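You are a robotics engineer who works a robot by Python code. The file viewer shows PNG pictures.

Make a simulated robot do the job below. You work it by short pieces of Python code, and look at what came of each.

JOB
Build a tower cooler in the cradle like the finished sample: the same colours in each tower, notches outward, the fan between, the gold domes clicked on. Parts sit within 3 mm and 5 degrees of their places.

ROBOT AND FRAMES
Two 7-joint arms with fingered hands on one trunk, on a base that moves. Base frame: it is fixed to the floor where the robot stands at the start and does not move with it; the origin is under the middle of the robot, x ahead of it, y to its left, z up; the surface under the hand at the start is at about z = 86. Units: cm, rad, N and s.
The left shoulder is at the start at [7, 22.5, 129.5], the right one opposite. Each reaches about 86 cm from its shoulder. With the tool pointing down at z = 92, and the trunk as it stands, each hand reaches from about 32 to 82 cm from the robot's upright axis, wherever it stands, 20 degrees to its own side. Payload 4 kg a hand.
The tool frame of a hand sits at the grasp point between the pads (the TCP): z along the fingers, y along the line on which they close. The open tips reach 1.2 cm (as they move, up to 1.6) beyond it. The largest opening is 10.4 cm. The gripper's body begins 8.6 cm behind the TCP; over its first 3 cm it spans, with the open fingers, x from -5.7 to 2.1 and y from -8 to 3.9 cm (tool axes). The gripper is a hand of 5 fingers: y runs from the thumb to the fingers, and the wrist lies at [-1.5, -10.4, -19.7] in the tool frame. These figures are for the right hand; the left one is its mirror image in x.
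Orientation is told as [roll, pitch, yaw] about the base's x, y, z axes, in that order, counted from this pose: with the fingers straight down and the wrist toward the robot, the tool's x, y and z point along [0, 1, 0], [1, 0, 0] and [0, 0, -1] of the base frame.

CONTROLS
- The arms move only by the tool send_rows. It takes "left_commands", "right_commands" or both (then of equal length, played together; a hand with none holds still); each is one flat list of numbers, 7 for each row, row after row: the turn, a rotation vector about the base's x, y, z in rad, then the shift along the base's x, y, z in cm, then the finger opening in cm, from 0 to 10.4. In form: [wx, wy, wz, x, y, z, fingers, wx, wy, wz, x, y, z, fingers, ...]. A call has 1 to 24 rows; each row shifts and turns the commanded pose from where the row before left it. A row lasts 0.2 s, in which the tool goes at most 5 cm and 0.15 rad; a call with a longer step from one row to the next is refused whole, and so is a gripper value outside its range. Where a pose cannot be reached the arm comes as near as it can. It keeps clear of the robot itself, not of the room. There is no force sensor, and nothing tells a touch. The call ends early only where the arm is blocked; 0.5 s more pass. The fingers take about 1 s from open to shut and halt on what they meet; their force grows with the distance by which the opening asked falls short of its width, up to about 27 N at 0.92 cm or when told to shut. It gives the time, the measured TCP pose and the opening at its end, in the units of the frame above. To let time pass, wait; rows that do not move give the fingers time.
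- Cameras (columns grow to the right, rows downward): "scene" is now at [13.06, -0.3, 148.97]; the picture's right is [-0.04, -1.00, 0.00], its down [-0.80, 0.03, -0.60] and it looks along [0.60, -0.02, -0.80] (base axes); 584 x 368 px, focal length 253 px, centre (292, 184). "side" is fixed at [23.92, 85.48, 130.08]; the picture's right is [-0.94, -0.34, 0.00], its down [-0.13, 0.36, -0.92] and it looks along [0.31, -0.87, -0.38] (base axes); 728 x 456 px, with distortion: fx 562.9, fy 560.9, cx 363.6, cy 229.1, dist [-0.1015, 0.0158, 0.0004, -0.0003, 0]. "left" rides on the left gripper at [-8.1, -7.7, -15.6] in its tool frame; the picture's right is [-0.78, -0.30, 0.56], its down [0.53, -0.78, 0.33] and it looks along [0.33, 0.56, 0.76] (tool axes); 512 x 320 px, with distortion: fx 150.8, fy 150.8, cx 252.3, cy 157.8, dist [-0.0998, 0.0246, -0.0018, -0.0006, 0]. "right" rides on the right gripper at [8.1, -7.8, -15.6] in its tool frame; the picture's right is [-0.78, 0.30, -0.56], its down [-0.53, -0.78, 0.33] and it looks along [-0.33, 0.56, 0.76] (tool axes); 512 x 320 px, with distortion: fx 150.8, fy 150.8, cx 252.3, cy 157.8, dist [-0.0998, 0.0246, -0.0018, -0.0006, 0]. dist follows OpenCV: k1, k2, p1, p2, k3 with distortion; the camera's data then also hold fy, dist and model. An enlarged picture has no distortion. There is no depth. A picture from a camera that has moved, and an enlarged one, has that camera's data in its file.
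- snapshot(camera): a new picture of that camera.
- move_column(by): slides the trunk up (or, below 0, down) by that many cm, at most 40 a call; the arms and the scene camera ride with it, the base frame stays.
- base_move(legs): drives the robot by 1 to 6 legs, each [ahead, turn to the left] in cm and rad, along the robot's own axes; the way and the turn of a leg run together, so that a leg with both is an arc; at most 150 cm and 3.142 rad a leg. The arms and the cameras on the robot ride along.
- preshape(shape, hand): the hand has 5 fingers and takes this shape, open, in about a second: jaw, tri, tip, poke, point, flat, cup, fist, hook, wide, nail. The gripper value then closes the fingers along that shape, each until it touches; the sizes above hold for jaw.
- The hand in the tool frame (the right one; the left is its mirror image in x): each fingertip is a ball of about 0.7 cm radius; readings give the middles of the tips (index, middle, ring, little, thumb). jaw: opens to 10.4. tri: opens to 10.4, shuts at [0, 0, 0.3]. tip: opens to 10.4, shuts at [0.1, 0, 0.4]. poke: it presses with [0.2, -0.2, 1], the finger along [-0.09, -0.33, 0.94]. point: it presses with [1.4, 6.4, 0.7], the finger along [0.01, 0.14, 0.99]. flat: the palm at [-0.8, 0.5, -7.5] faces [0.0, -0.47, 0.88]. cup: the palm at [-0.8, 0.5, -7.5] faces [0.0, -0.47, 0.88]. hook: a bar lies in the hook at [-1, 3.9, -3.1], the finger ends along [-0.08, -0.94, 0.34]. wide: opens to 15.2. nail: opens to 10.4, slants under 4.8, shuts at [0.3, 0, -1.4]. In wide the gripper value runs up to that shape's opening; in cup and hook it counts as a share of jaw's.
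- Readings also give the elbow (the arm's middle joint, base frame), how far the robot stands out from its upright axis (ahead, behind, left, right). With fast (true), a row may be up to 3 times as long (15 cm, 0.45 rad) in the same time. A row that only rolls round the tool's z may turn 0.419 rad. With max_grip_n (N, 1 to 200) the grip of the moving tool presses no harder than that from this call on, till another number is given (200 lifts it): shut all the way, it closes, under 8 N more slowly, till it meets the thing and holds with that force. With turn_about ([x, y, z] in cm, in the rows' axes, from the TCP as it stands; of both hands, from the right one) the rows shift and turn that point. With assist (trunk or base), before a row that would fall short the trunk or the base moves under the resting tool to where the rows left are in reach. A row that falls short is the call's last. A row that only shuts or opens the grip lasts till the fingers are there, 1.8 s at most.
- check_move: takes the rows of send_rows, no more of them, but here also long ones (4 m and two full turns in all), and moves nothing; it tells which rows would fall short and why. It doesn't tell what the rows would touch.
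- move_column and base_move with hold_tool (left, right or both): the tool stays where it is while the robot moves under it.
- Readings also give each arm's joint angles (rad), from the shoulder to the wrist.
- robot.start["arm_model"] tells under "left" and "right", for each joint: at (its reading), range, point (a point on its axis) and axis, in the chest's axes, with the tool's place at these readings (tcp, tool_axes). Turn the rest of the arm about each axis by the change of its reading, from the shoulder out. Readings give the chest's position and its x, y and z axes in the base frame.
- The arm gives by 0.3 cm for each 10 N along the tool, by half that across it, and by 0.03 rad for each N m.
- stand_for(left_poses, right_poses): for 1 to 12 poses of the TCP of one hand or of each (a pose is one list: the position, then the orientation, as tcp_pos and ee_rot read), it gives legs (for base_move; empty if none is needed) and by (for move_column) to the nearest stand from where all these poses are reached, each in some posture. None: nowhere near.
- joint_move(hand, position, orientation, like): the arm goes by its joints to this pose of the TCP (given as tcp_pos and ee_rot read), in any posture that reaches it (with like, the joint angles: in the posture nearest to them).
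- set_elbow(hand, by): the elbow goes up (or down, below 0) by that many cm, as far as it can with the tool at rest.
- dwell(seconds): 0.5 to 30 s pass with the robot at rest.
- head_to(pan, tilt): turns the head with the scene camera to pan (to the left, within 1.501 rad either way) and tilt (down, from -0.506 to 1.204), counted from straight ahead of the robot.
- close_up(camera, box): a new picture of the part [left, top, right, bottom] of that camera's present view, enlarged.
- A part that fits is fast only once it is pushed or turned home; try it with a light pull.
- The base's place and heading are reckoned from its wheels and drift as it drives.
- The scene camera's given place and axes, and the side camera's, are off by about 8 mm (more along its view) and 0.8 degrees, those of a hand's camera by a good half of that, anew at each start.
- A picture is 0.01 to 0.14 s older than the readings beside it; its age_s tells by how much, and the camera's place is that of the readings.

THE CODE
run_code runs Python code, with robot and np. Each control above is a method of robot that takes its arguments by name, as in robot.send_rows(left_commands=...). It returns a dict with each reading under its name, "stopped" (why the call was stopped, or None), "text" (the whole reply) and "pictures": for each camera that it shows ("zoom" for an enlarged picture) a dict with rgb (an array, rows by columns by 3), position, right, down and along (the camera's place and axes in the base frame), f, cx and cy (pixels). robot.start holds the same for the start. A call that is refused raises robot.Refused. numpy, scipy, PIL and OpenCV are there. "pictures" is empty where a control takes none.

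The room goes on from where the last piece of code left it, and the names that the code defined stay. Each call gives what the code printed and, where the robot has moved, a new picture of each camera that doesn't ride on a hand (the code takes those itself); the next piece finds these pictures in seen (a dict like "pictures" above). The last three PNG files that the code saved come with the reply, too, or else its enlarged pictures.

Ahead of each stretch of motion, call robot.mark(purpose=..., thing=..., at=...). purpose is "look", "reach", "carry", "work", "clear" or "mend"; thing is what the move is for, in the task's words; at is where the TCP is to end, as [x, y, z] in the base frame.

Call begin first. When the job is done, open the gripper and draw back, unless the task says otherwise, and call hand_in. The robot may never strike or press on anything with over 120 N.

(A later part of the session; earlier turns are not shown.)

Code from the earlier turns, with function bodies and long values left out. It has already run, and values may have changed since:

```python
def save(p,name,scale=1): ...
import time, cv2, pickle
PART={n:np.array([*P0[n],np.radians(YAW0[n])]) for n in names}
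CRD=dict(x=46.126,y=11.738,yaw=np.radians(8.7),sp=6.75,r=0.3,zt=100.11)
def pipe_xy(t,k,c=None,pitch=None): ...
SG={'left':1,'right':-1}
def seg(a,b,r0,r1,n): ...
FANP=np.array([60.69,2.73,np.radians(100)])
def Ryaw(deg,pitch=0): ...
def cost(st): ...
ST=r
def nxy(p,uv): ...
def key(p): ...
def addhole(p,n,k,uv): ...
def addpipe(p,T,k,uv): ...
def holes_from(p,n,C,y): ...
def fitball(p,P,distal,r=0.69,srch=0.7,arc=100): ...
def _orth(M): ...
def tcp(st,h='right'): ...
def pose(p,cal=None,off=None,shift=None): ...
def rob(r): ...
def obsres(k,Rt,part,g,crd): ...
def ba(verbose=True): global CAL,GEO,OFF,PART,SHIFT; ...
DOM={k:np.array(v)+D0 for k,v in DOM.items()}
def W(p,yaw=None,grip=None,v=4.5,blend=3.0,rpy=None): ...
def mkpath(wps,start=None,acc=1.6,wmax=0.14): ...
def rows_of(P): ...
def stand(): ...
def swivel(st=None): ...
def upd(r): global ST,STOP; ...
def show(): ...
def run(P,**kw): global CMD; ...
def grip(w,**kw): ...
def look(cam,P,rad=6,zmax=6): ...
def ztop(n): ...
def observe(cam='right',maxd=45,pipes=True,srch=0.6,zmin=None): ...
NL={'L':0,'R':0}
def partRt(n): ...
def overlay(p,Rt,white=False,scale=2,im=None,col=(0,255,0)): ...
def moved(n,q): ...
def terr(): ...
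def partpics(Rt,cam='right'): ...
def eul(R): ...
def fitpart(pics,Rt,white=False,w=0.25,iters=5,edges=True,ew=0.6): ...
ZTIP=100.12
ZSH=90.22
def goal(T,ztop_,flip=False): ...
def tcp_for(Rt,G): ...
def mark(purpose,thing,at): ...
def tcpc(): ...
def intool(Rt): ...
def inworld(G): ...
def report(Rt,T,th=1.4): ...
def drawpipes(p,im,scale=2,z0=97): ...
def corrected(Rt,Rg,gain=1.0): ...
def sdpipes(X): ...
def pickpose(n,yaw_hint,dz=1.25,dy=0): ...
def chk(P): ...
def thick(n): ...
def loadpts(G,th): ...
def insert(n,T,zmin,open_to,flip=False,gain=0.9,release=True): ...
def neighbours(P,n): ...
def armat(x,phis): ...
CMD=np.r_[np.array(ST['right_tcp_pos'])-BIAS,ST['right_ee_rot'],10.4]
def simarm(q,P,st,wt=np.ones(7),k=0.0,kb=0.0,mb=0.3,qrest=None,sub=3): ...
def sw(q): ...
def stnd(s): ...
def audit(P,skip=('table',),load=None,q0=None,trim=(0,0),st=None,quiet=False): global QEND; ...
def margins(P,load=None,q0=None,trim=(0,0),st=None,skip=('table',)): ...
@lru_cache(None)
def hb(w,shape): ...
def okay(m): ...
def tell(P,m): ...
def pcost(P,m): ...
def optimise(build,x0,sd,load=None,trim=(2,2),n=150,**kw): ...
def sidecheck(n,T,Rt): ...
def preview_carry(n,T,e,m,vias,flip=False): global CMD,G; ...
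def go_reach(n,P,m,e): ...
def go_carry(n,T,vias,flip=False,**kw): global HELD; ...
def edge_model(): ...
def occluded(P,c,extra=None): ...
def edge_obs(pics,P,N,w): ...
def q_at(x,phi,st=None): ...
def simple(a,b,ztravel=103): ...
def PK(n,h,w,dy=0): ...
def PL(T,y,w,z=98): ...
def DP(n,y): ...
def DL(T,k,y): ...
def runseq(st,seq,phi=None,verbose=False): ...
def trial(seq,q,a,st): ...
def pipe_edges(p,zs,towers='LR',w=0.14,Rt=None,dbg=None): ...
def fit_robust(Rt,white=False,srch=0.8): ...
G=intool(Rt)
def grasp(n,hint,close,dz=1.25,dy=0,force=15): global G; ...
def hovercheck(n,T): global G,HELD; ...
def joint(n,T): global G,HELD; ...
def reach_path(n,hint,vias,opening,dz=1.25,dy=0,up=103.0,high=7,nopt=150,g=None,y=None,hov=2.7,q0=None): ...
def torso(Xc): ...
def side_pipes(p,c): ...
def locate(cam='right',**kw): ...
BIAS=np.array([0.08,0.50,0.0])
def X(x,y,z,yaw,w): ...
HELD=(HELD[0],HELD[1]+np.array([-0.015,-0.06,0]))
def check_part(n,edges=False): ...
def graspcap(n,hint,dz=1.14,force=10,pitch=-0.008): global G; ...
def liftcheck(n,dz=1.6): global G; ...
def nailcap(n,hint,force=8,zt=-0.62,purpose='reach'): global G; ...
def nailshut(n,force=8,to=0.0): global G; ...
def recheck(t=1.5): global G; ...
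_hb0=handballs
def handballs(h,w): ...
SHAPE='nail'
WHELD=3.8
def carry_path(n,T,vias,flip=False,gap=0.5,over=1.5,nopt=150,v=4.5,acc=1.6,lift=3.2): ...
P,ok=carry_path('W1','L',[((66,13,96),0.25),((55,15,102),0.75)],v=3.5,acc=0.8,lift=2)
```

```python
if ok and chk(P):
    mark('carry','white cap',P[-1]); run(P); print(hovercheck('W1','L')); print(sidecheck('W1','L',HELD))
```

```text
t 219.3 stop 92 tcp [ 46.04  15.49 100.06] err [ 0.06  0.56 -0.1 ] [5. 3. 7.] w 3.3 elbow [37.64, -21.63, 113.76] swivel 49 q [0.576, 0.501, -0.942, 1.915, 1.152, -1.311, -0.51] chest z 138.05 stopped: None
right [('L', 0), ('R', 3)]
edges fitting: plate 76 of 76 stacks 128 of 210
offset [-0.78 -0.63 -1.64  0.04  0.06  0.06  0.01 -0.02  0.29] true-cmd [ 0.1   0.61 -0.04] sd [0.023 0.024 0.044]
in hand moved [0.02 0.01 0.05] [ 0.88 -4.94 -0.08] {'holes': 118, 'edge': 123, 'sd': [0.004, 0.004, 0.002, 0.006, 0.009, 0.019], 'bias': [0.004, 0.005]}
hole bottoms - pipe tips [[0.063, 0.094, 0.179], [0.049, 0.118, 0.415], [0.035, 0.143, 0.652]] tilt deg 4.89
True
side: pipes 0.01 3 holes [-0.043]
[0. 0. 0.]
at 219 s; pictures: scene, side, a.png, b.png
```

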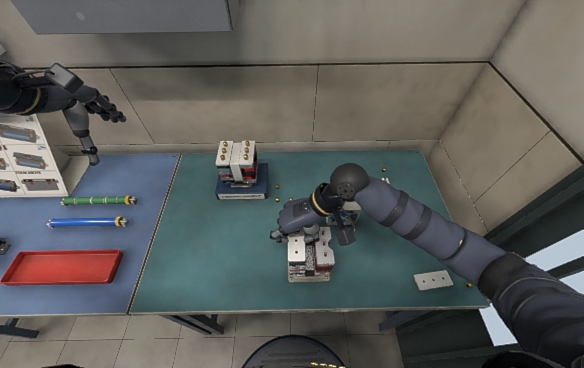

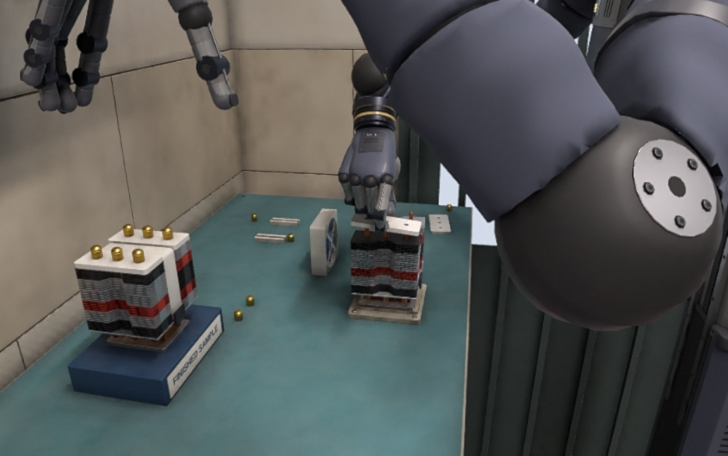

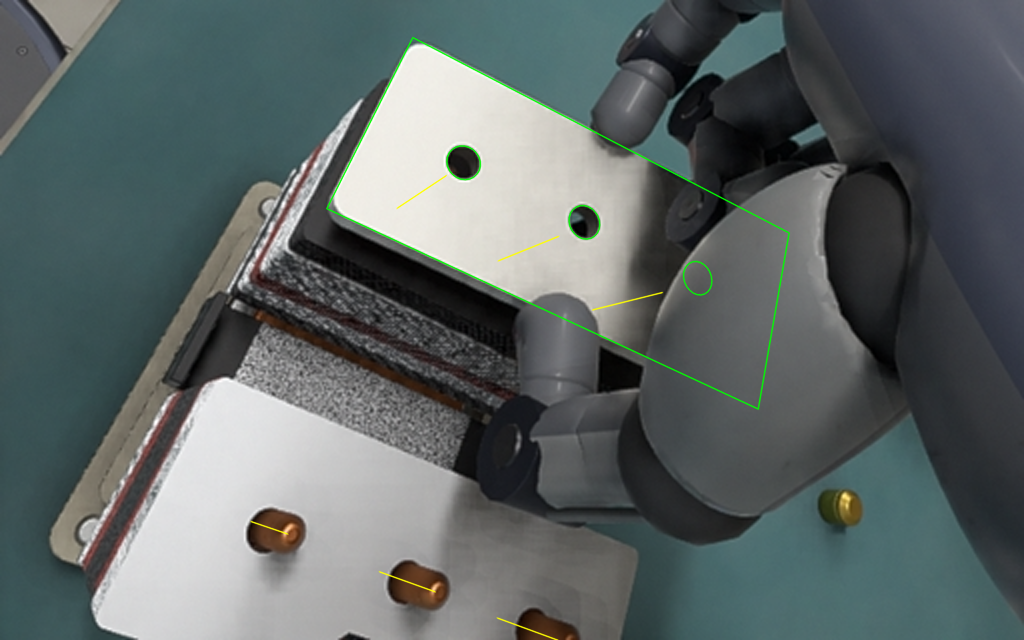

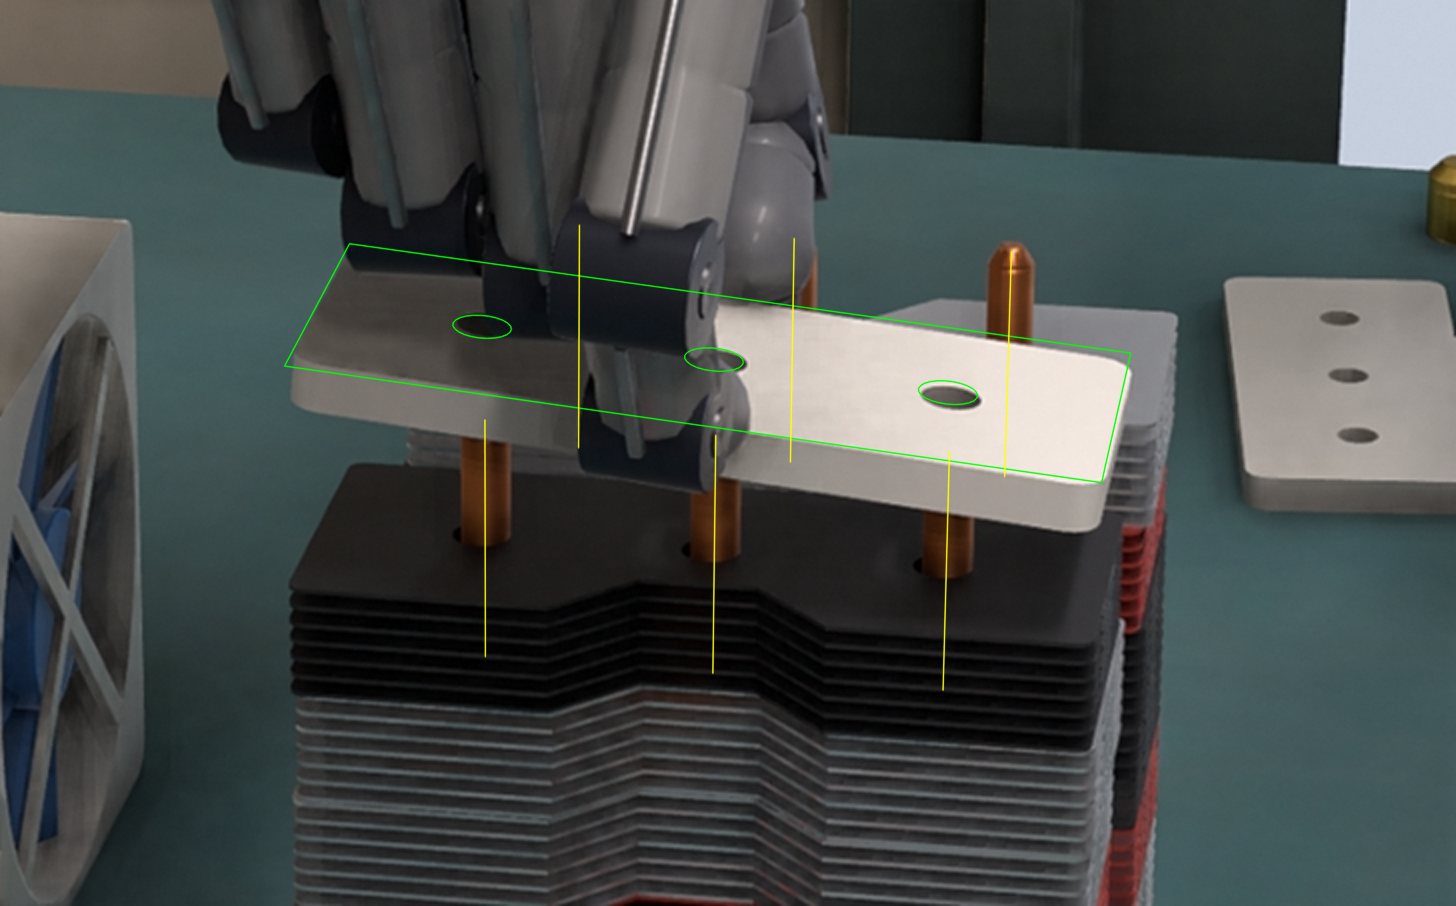

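```python
def capdown(n,T,extra=np.zeros(2),stop=0.14):
    Rt=HELD; c=Rt[1]-Rt[0][:,2]*0.45; dxy=pipe_xy(T,0)-c[:2]+extra
    dyaw=(CRD['yaw']-np.arctan2(Rt[0][1,0],Rt[0][0,0])+np.pi/2)%np.pi-np.pi/2
    zb=Rt[1][2]-0.6; D=zb-(ZSH+8.4+stop); print('corr',dxy.round(2),np.degrees(dyaw).round(2),'down',round(D,2))
    ds=[0,0.15,0.35,0.6,0.9,1.25,1.55]; ds=[d for d in ds if d<D-0.1]+[D]
    P=np.array([CMD]+[CMD+np.r_[dxy*0.92,-d,0,0,dyaw,0] for d in ds]); mark('carry','white cap',P[-1]); run(P); time.sleep(0.5)
    F=goal(T,ZSH+9.0+stop); F,info=fitpart(partpics(F),F,white=True,w=0.3,iters=5); print(F[1].round(2),eul(F[0]),info['holes'],info['edge'])
    p=look('side',[*pipe_xy(T,0),99],rad=6); save(p,'b.png',2)
    p=look('right',[*pipe_xy(T,0),99],rad=7); save(overlay(p,F,True),'a.png')
capdown('W1','L')
```

```text
corr [-0.04 -0.12] -0.54 down 1.77
t 221.3 stop 93 tcp [45.73 15.31 98.38] err [-0.22  0.49 -0.01] [5. 4. 5.] w 3.28 elbow [37.23, -21.71, 113.71] swivel 49 q [0.548, 0.504, -0.953, 1.892, 1.131, -1.274, -0.532] chest z 138.05 stopped: None
[45.67 14.9  99.99] [-5.6  -2.26  7.74] 59 107
at 221 s; pictures: scene, side, b.png, a.png
```

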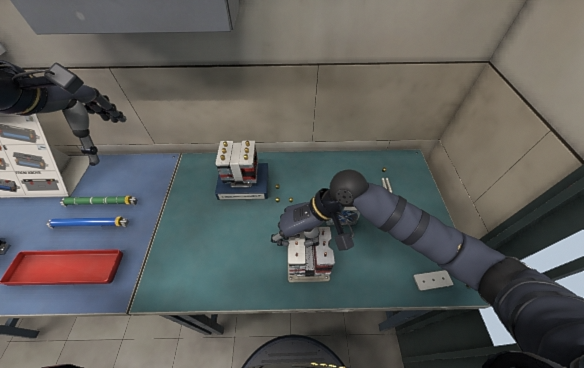

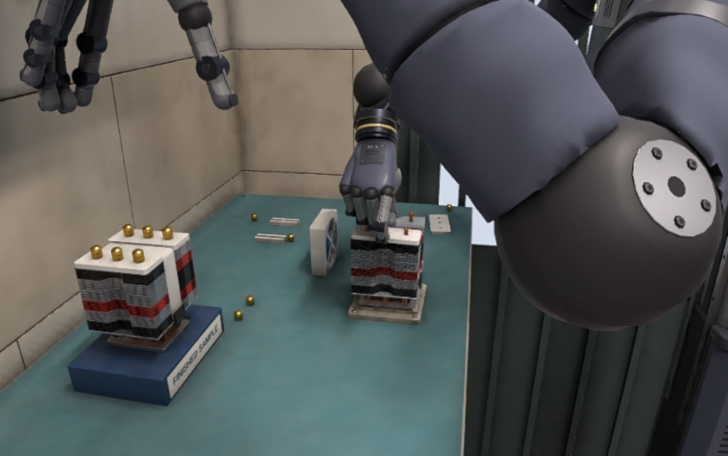

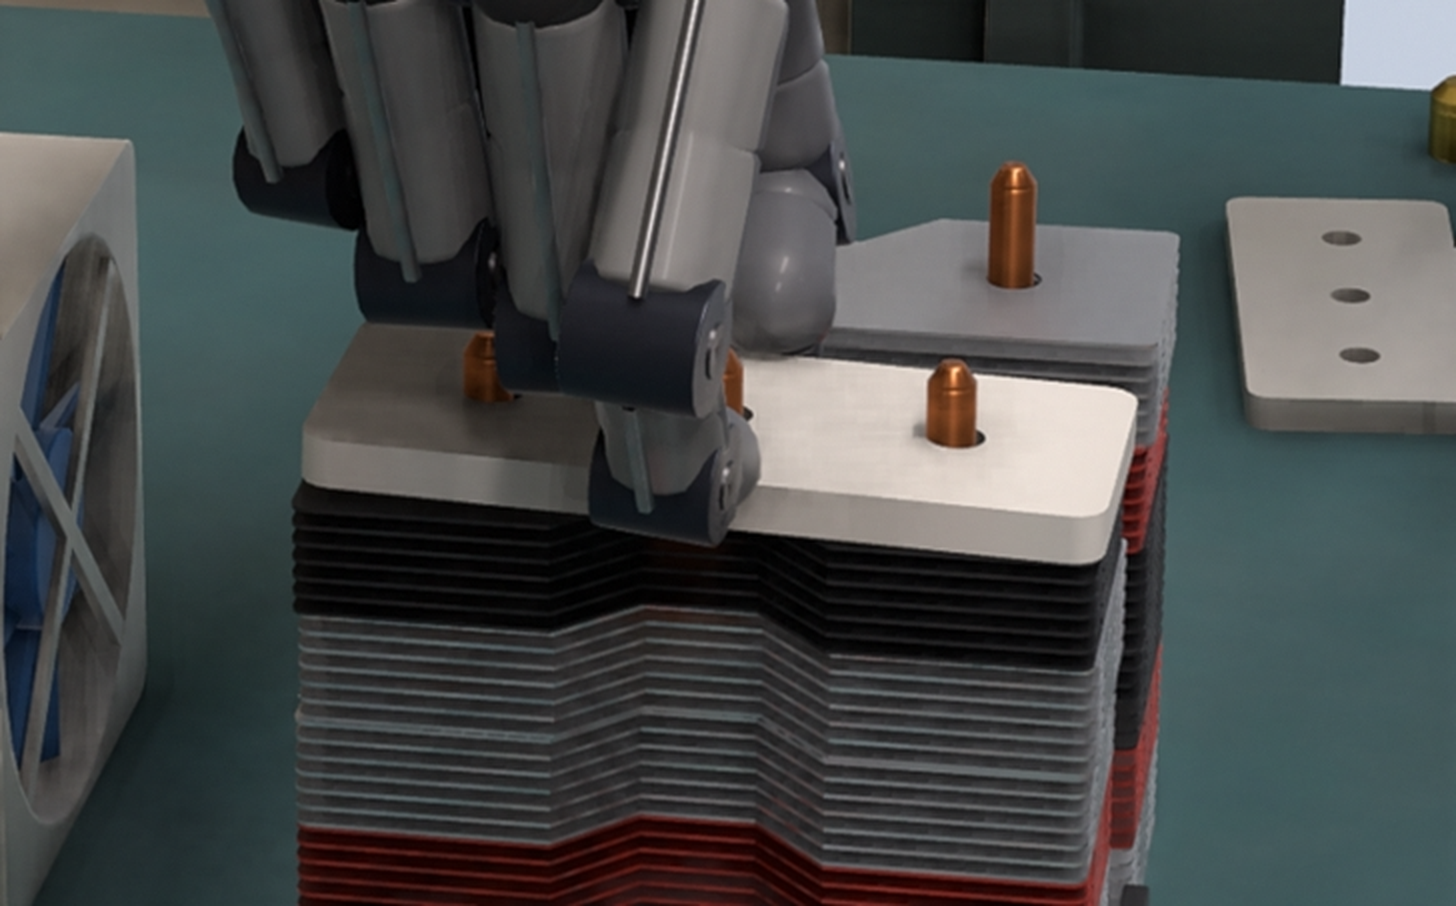

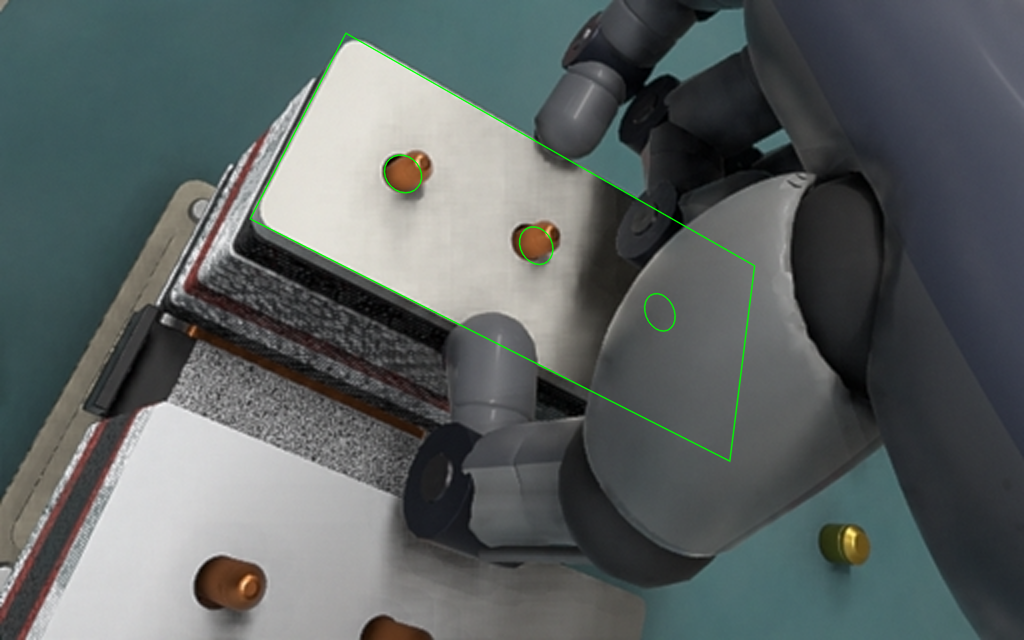

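```python
mark('clear','white cap',CMD); grip(4.8); time.sleep(0.3)
p=look('side',[*pipe_xy('L',0),99],rad=6); save(p,'b.png',2)
NL['L']=6+0.6/1.4
up=CMD.copy(); up[2]=102.5; armat(up,[0,10,20,30,40,50])
for ph in (49,30,20,10):
    print('swivel',ph)
    P,m,e=reach_path('W2',15,[((52,5,102),0.3),((52,-14,97),0.8)],4.8,dz=-0.62,q0=q_at(CMD,ph),nopt=100,up=101.8)
    preview_carry('W2','R',e,m,[((52,-14,95),0.3),((50,2,102),0.8)])
```

```text
t 222.6 stop 94 tcp [45.74 15.32 98.37] err [-0.21  0.5  -0.02] [5. 3. 5.] w 4.86 elbow [37.04, -21.7, 113.27] swivel 49 q [0.548, 0.503, -0.953, 1.89, 1.131, -1.274, -0.532] chest z 138.05 stopped: None
tips [[0.09, 3.06, -1.28], [-0.8, -0.41, -4.84], [-2.51, -0.6, -5.72], [-3.72, -0.77, -6.23], [0.16, -3.16, -1.37]]
0 [ 0.2  -0.06 -0.29  1.97  0.66 -1.95 -0.9 ] [ 26.5  -6.2 106.2] wall 35.1
10 [ 0.25  0.07 -0.39  1.97  0.79 -1.85 -0.78] [ 28.6 -10.1 106.6] wall 30.9
20 [ 0.31  0.2  -0.5   1.97  0.9  -1.74 -0.68] [ 30.9 -13.8 107.6] wall 27.0
30 [ 0.39  0.32 -0.63  1.97  1.   -1.61 -0.59] [ 33.4 -17.1 109.3] wall 23.4
40 [ 0.49  0.43 -0.77  1.97  1.09 -1.48 -0.52] [ 35.9 -19.9 111.7] wall 20.2
50 [ 0.6   0.52 -0.92  1.97  1.17 -1.35 -0.45] [ 38.4 -22.2 114.5] wall 17.6
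swivel 49
NOT OK rows 20 hand {'cooler': 1.5, 'fan': 2.3, 'pipes': 1.2} arm {'rwall': -3.9} joint 1 0.3 swivel end 96
vias [59.64, 3.65, 97.69, -0.1, 48.52, -15.25, 91.74, 0.92]
nearest loose thing (3.67, 'd5')
[[45.9, 14.8, 98.4, 1.7], [46.7, 14.2, 101.6, 1.7], [53.0, 9.1, 99.7, 1.7], [58.4, 3.0, 97.5, 1.6], [56.7, -1.3, 96.3, 1.4], [54.5, -5.2, 95.2, 1.1], [52.2, -9.0, 94.2, 0.8], [49.9, -12.9, 93.1, 0.6], [47.2, -19.3, 92.4, 0.3], [45.9, -23.0, 89.2, 0.3], [45.9, -23.0, 85.4, 0.3]]
NOT OK rows 19 hand {'cooler': 2.0, 'pipes': 1.7} arm {'rwall': -2.5} joint 4 0.4 swivel end 57
vias [48.53, -5.79, 85.85, -0.43, 53.31, 2.44, 101.01, 1.06]
end [ 46.99   8.15 100.     0.     0.     1.72   4.8 ]
swivel 30
OK rows 16 hand {'cooler': 2.8, 'pipes': 1.8} arm {} joint 4 0.27 swivel end 61
vias [47.7, 2.49, 101.24, 0.36, 47.74, -7.82, 95.64, 0.77]
nearest loose thing (3.67, 'd5')
[[45.9, 14.8, 98.4, 1.7], [46.1, 13.8, 101.8, 1.7], [47.0, 7.3, 101.5, 1.4], [47.7, 1.2, 100.4, 1.1], [47.7, -3.7, 97.9, 0.8], [47.4, -10.2, 95.2, 0.6], [46.4, -18.9, 93.3, 0.4], [45.9, -23.0, 89.3, 0.3], [45.9, -23.0, 85.4, 0.3]]
OK rows 15 hand {'cooler': 2.2, 'pipes': 1.8} arm {'rwall': 5.4} joint 4 0.38 swivel end 39
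vias [52.32, -11.45, 93.66, 0.21, 48.16, 5.87, 101.68, 0.84]
end [ 46.99   8.15 100.     0.     0.     1.72   4.8 ]
swivel 20
OK rows 16 hand {'cooler': 2.8, 'pipes': 1.8} arm {} joint 4 0.27 swivel end 45
vias [47.7, 2.49, 101.24, 0.36, 47.74, -7.82, 95.64, 0.77]
nearest loose thing (3.67, 'd5')
[[45.9, 14.8, 98.4, 1.7], [46.1, 13.8, 101.8, 1.7], [47.0, 7.3, 101.5, 1.4], [47.7, 1.2, 100.4, 1.1], [47.7, -3.7, 97.9, 0.8], [47.4, -10.2, 95.2, 0.6], [46.4, -18.9, 93.3, 0.4], [45.9, -23.0, 89.3, 0.3], [45.9, -23.0, 85.4, 0.3]]
OK rows 15 hand {'cooler': 2.2, 'pipes': 1.7} arm {} joint 4 0.37 swivel end 30
vias [47.03, -14.59, 91.35, 0.21, 47.48, 4.96, 101.61, 0.99]
end [ 46.99   8.15 100.     0.     0.     1.72   4.8 ]
swivel 10
OK rows 16 hand {'cooler': 2.8, 'pipes': 1.8} arm {} joint 6 0.2 swivel end 36
vias [47.7, 2.49, 101.24, 0.36, 47.74, -7.82, 95.64, 0.77]
nearest loose thing (3.67, 'd5')
[[45.9, 14.8, 98.4, 1.7], [46.1, 13.8, 101.8, 1.7], [47.0, 7.3, 101.5, 1.4], [47.7, 1.2, 100.4, 1.1], [47.7, -3.7, 97.9, 0.8], [47.4, -10.2, 95.2, 0.6], [46.4, -18.9, 93.3, 0.4], [45.9, -23.0, 89.3, 0.3], [45.9, -23.0, 85.4, 0.3]]
OK rows 15 hand {'cooler': 2.2, 'pipes': 1.7} arm {} joint 6 0.29 swivel end 23
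vias [47.03, -14.59, 91.35, 0.21, 47.48, 4.96, 101.61, 0.99]
end [ 46.99   8.15 100.     0.     0.     1.72   4.8 ]
at 223 s; pictures: scene, side, b.png
```

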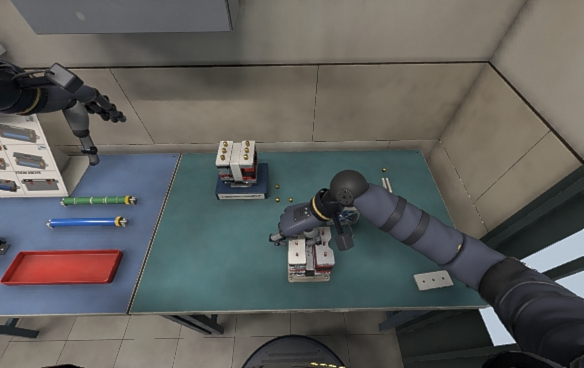

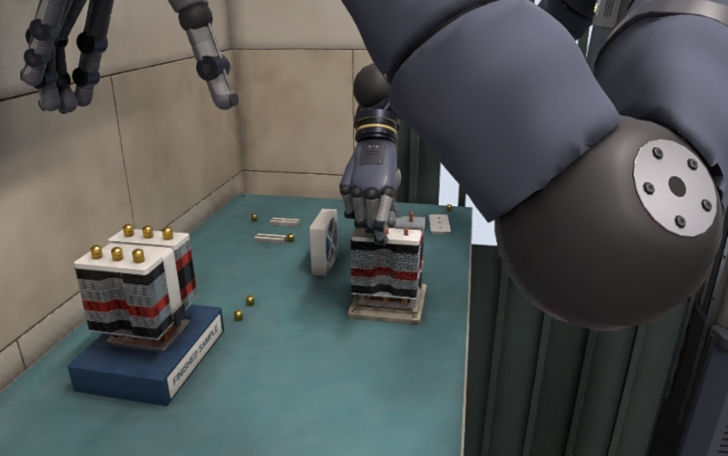

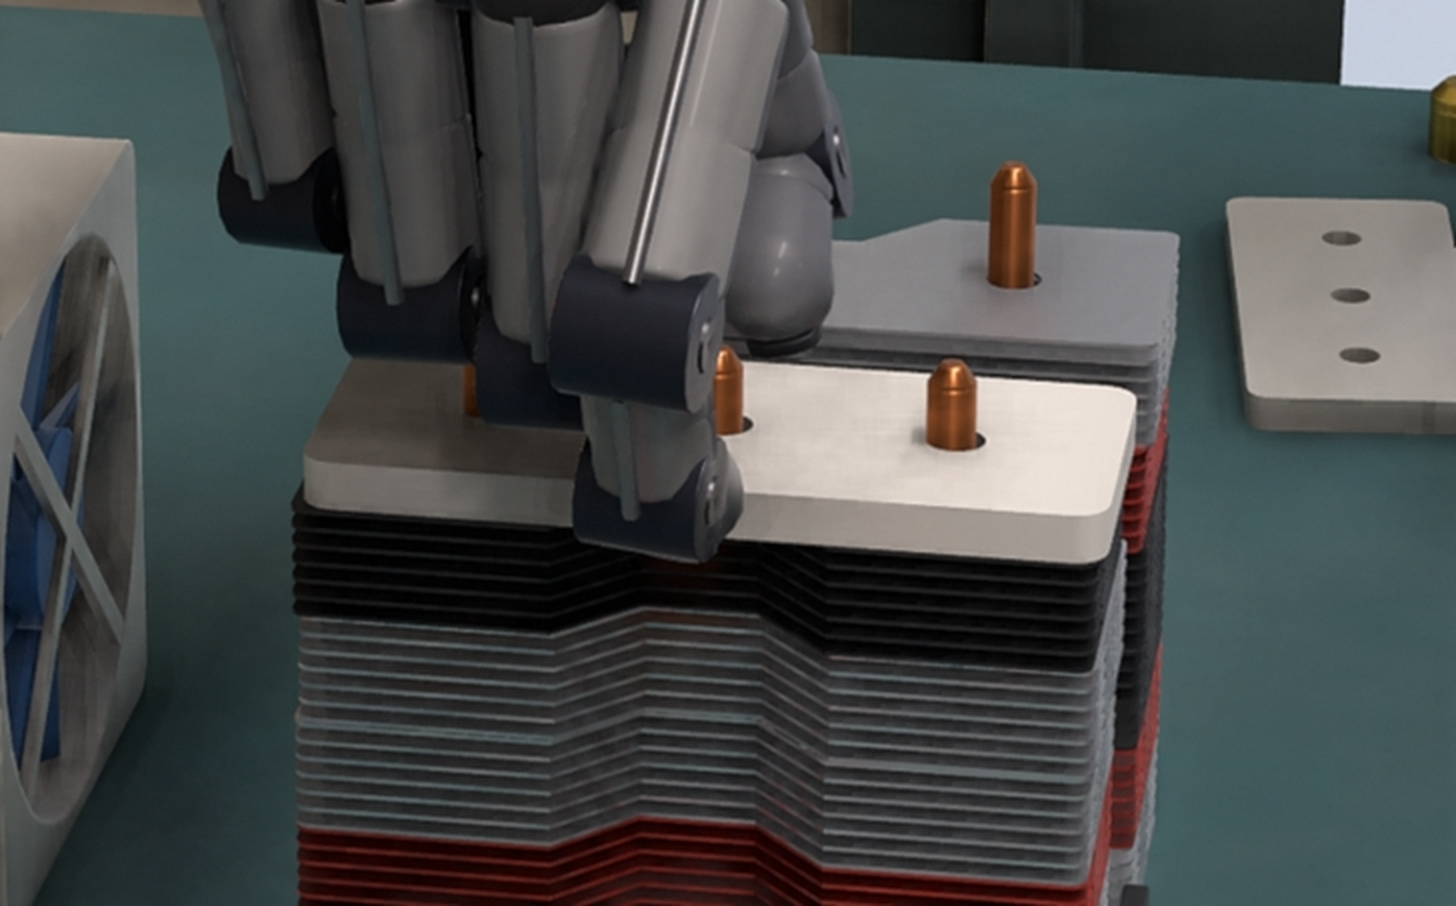

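```python
P=mkpath([W([*CMD[:2],101.8],v=2.5)]); mark('clear','white cap',P[-1]); run(P)
mark('reach','white cap',[*PART['W2'][:2],88])
r=robot.set_elbow(hand='right',by=-6.3); upd(r); show()
P,m,e=reach_path('W2',15,[((47.7,2.5,101.5),0.36),((47.7,-7.8,95.6),0.77)],4.8,dz=-0.62,nopt=100,up=101.8)
print(m['arm'],m['Q'][::2].round(2))
```

```text
t 223.6 stop 95 tcp [ 45.77  15.31 101.72] err [-0.18  0.49 -0.08] [5. 3. 5.] w 4.86 elbow [38.5, -21.95, 113.96] swivel 49 q [0.593, 0.506, -0.93, 1.955, 1.161, -1.337, -0.464] chest z 138.05 stopped: None
t 224.7 stop 96 tcp [ 45.74  15.35 101.72] err [-0.21  0.53 -0.08] [5. 4. 5.] w 4.86 elbow [31.73, -14.83, 107.77] swivel 24 q [0.332, 0.239, -0.562, 1.955, 0.937, -1.672, -0.654] chest z 137.87 stopped: None
OK rows 15 hand {'cooler': 2.8, 'pipes': 1.8} arm {} joint 4 0.22 swivel end 50
vias [44.85, 2.83, 101.32, 0.37, 46.55, -12.04, 94.72, 0.76]
nearest loose thing (3.67, 'd5')
[[45.9, 14.8, 101.8, 1.7], [45.7, 12.1, 101.7, 1.6], [45.2, 6.3, 101.4, 1.3], [45.2, -0.3, 99.9, 1.1], [46.0, -7.5, 96.8, 0.8], [46.3, -15.2, 94.1, 0.5], [45.9, -22.7, 91.7, 0.3], [45.9, -23.0, 88.1, 0.3]]
{'sample': 32.23511256600604, 'plinth': 38.58456964986703, 'cooler': 15.274011288358517, 'fan': 22.9423298543626, 'rwall': 8.884892693973086, 'fwall': 37.955068336427594, 'table': 15.175915702339637, 'pipes': 15.398411913305772, 'torso': 14.04663817944347} [[ 0.31  0.27 -0.53  1.99  0.93 -1.67 -0.63]
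 [ 0.16  0.37 -0.41  2.14  0.88 -1.61 -0.53]
 [-0.06  0.46 -0.22  2.27  0.83 -1.51 -0.43]
 [-0.3   0.5  -0.    2.28  0.79 -1.34 -0.4 ]
 [-0.47  0.46  0.2   2.22  0.77 -1.18 -0.39]
 [-0.58  0.41  0.39  2.13  0.77 -1.06 -0.36]
 [-0.58  0.36  0.42  2.    0.76 -0.94 -0.4 ]
 [-0.56  0.35  0.38  1.88  0.76 -0.85 -0.46]]
at 225 s; pictures: scene, side
```

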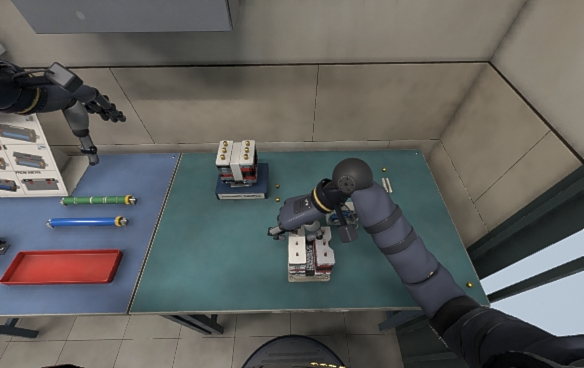

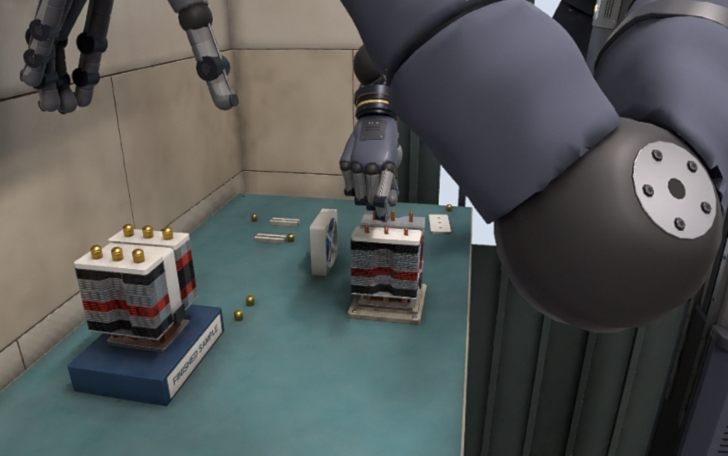

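```python
print(go_reach('W2',P,m,e))
p=look('side',[*PART['W2'][:2],88],rad=7); save(p,'b.png',2)
```

```text
t 227.9 stop 97 tcp [ 45.83 -22.62  88.09] err [-0.09  0.37 -0.03] [ 3. -5.  7.] w 4.86 elbow [5.11, -24.38, 111.51] swivel 50 q [-0.585, 0.353, 0.4, 1.969, 0.754, -0.899, -0.421] chest z 137.9 stopped: None
right [('W2', 3, [0.0, -0.12])]
offset [-0.08 -0.05  0.5   0.02  0.11 -0.05  0.    0.    0.  ] true-cmd [-0.07  0.48 -0.08] sd [0.022 0.013 0.039]
W2 off [-0.014  0.011  0.032] [0.2  0.19 0.07] 168 171
True
at 228 s; pictures: scene, side, a.png, b.png
```

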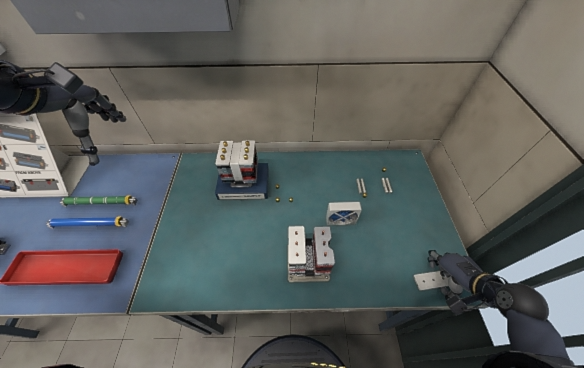

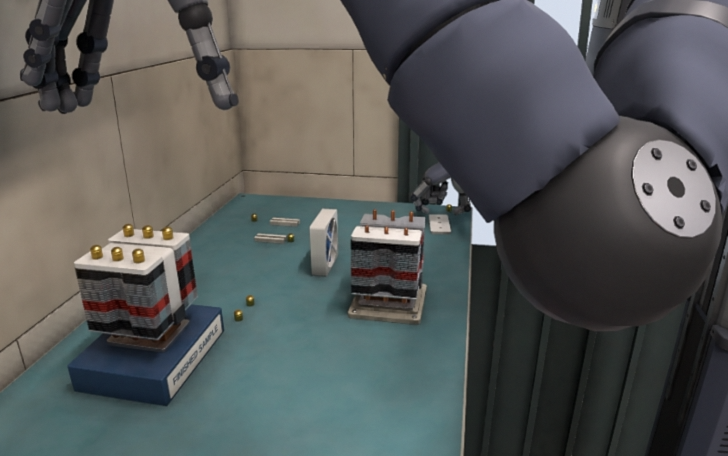

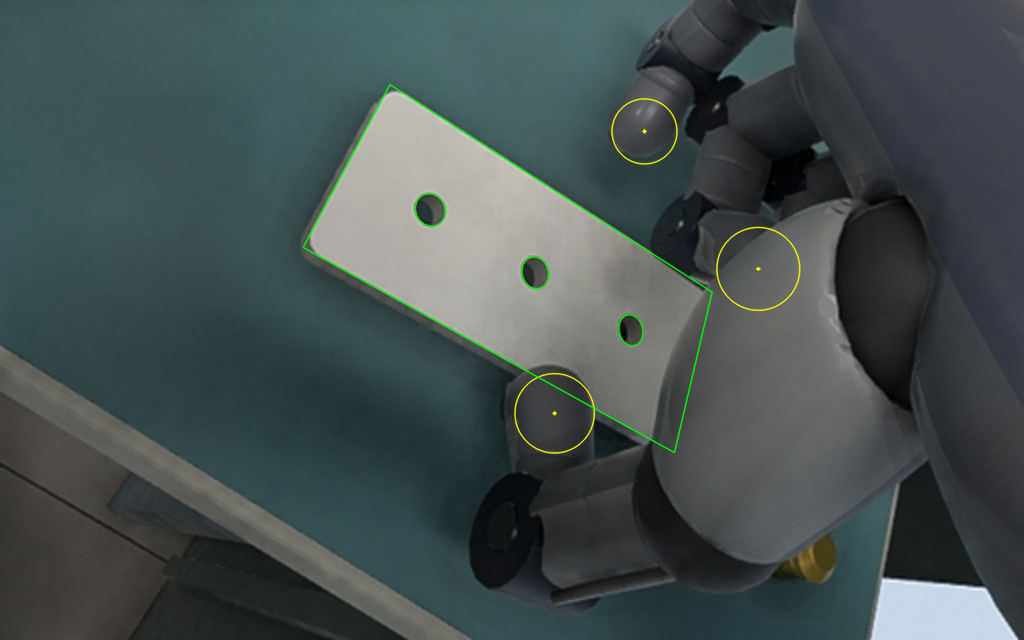

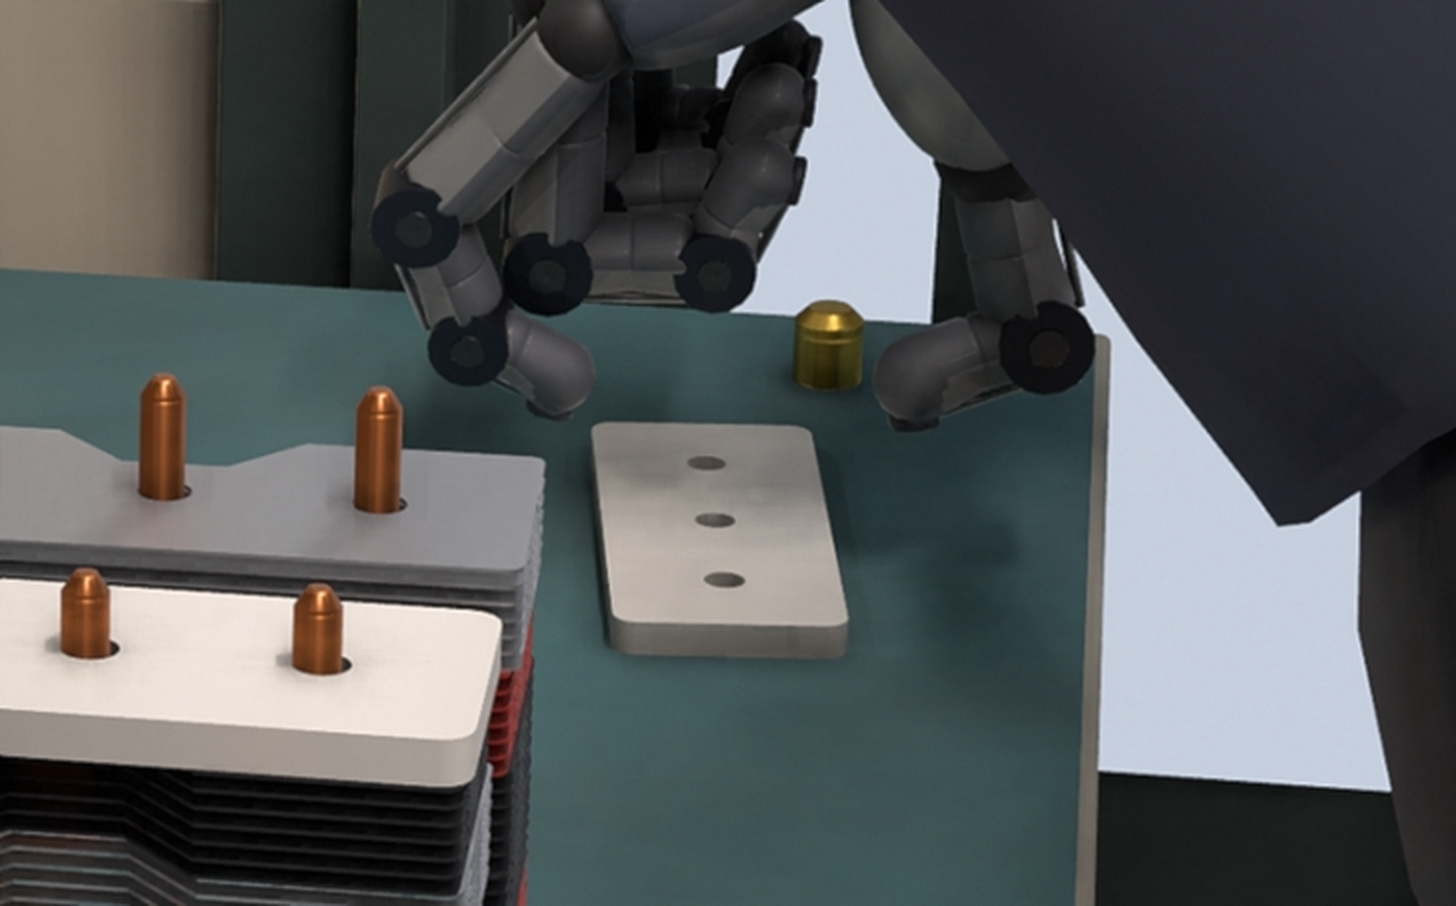

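```python
def nailcap(n,hint,zt=-0.62,purpose='reach',ax=0.03):
    g,y=pickpose(n,hint,zt,0); R,t=tcpc(); e=t-CMD[:3]; g=g+BIAS-(0.8*e+0.2*BIAS)-Ryaw(y)@[ax,0.0,0]; rp=np.array([0,0,np.radians(y)])
    P=mkpath([W(g+[0,0,1.5],rpy=rp,v=2,blend=0.6),W(g,v=0.8)])
    mark(purpose,'white cap',g); run(P); time.sleep(0.2); print(ST['right_fingertips'])
nailcap('W2',15,zt=-0.66)
if abs(ST['right_tcp_pos'][2]-85.36)<0.2:
    nailshut('W2',force=6); print(liftcheck('W2',2.0))
```

```text
t 229.0 stop 98 tcp [ 46.   -22.36  85.4 ] err [-0.05  0.65 -0.04] [ 3. -5.  7.] w 4.86 elbow [5.87, -24.31, 110.81] swivel 50 q [-0.56, 0.346, 0.365, 1.885, 0.756, -0.838, -0.461] chest z 137.91 stopped: None
[[0.09, 3.06, -1.28], [-0.84, -0.44, -4.72], [-2.46, -0.7, -5.65], [-3.82, -0.73, -6.26], [0.16, -3.16, -1.37]]
t 230.3 stop 99 tcp [ 45.99 -22.37  85.4 ] err [-0.06  0.64 -0.04] [ 3. -5.  7.] w 3.45 elbow [5.87, -24.31, 110.81] swivel 50 q [-0.562, 0.344, 0.365, 1.885, 0.756, -0.838, -0.461] chest z 137.9 stopped: None
tips [[0.13, 2.35, -1.34], [-0.78, -0.25, -5.23], [-2.43, -0.64, -5.97], [-3.61, -0.66, -6.55], [0.11, -2.56, -1.53]]
held [-0.11  0.15  0.02] [1.07 0.62 0.8 ] 116 119 in tool [ 0.06 -0.09 -1.25]
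t 231.4 stop 100 tcp [ 45.78 -22.57  87.48] err [-0.27  0.44  0.04] [ 3. -5.  7.] w 3.36 elbow [5.41, -24.46, 110.8] swivel 50 q [-0.574, 0.342, 0.396, 1.948, 0.754, -0.892, -0.44] chest z 137.93 stopped: None
in hand moved [-0.04  0.02  0.12] [ 0.25 -3.01  0.69] 112 120 [[0.2, 2.38, -1.38], [-0.83, -0.21, -5.92], [-2.47, -0.49, -6.48], [-3.7, -0.55, -7.09], [0.11, -2.56, -1.53]]
True
at 231 s; pictures: scene, side, a.png, b.png
```

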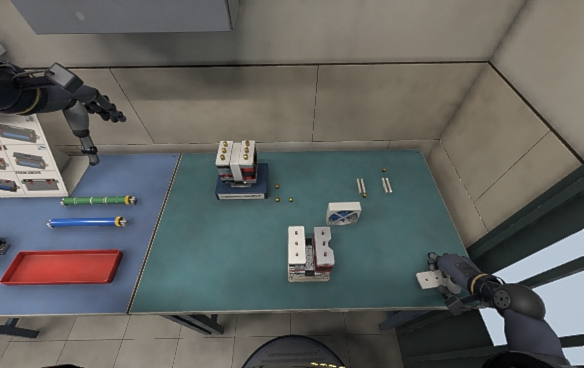

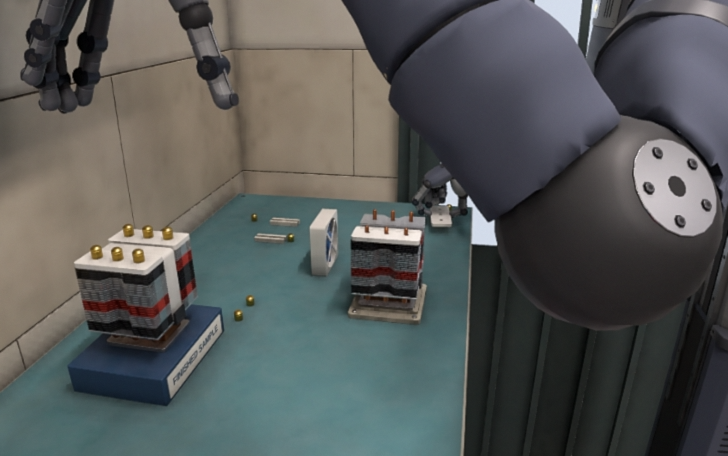

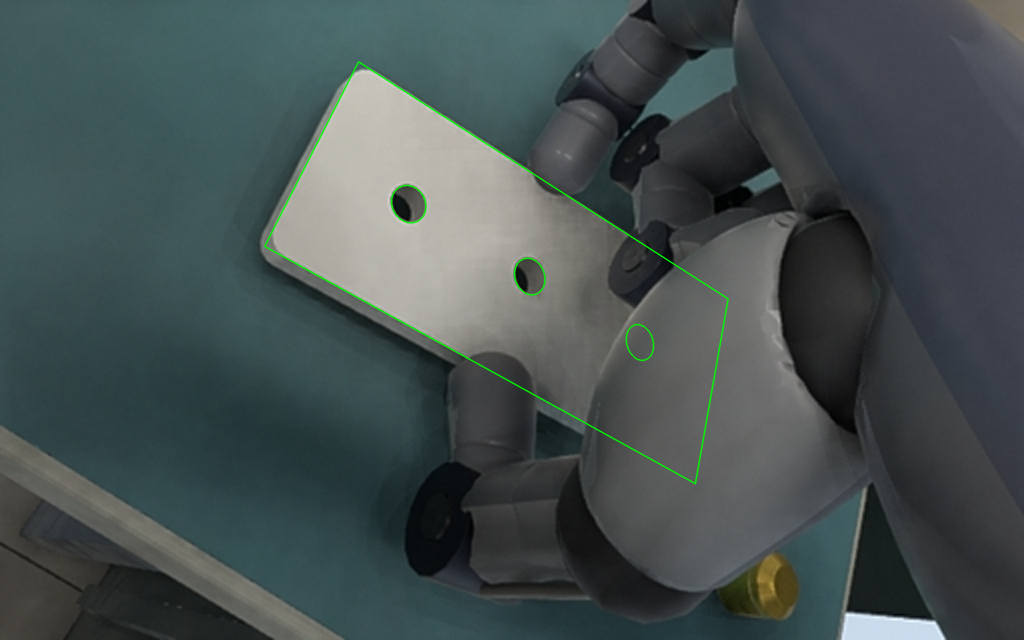

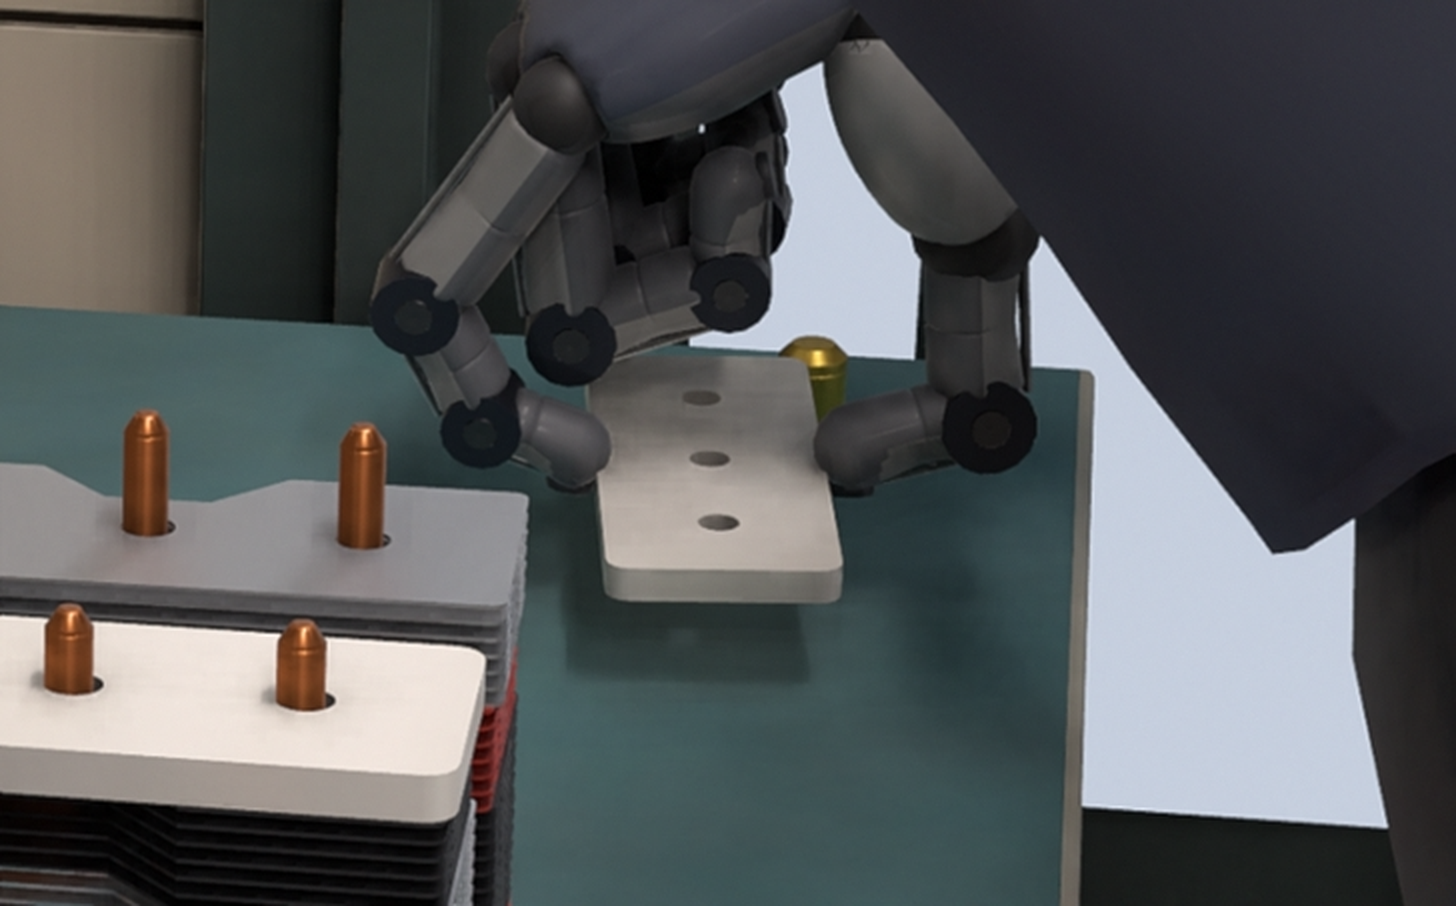

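```python
print(FANP,DOM)
pa=look('scene',[FANP[0],FANP[1],91],rad=7); save(pa,'a.png',2)
pb=look('side',[FANP[0],FANP[1],91],rad=9); save(pb,'b.png',2)
pc=look('side',[71.5,37,98],rad=11); save(pc,'c.png',2)
FA,FB=pa,pb
```

```text
[61.045  3.     1.745] {'d1': array([72.255, 25.37 ]), 'd2': array([66.555, 24.47 ]), 'd3': array([67.255, 19.77 ]), 'd4': array([71.855, -4.43 ]), 'd5': array([ 45.955, -31.73 ]), 'd6': array([ 84.069, -12.154])}
at 231 s; pictures: a.png, b.png, c.png
```

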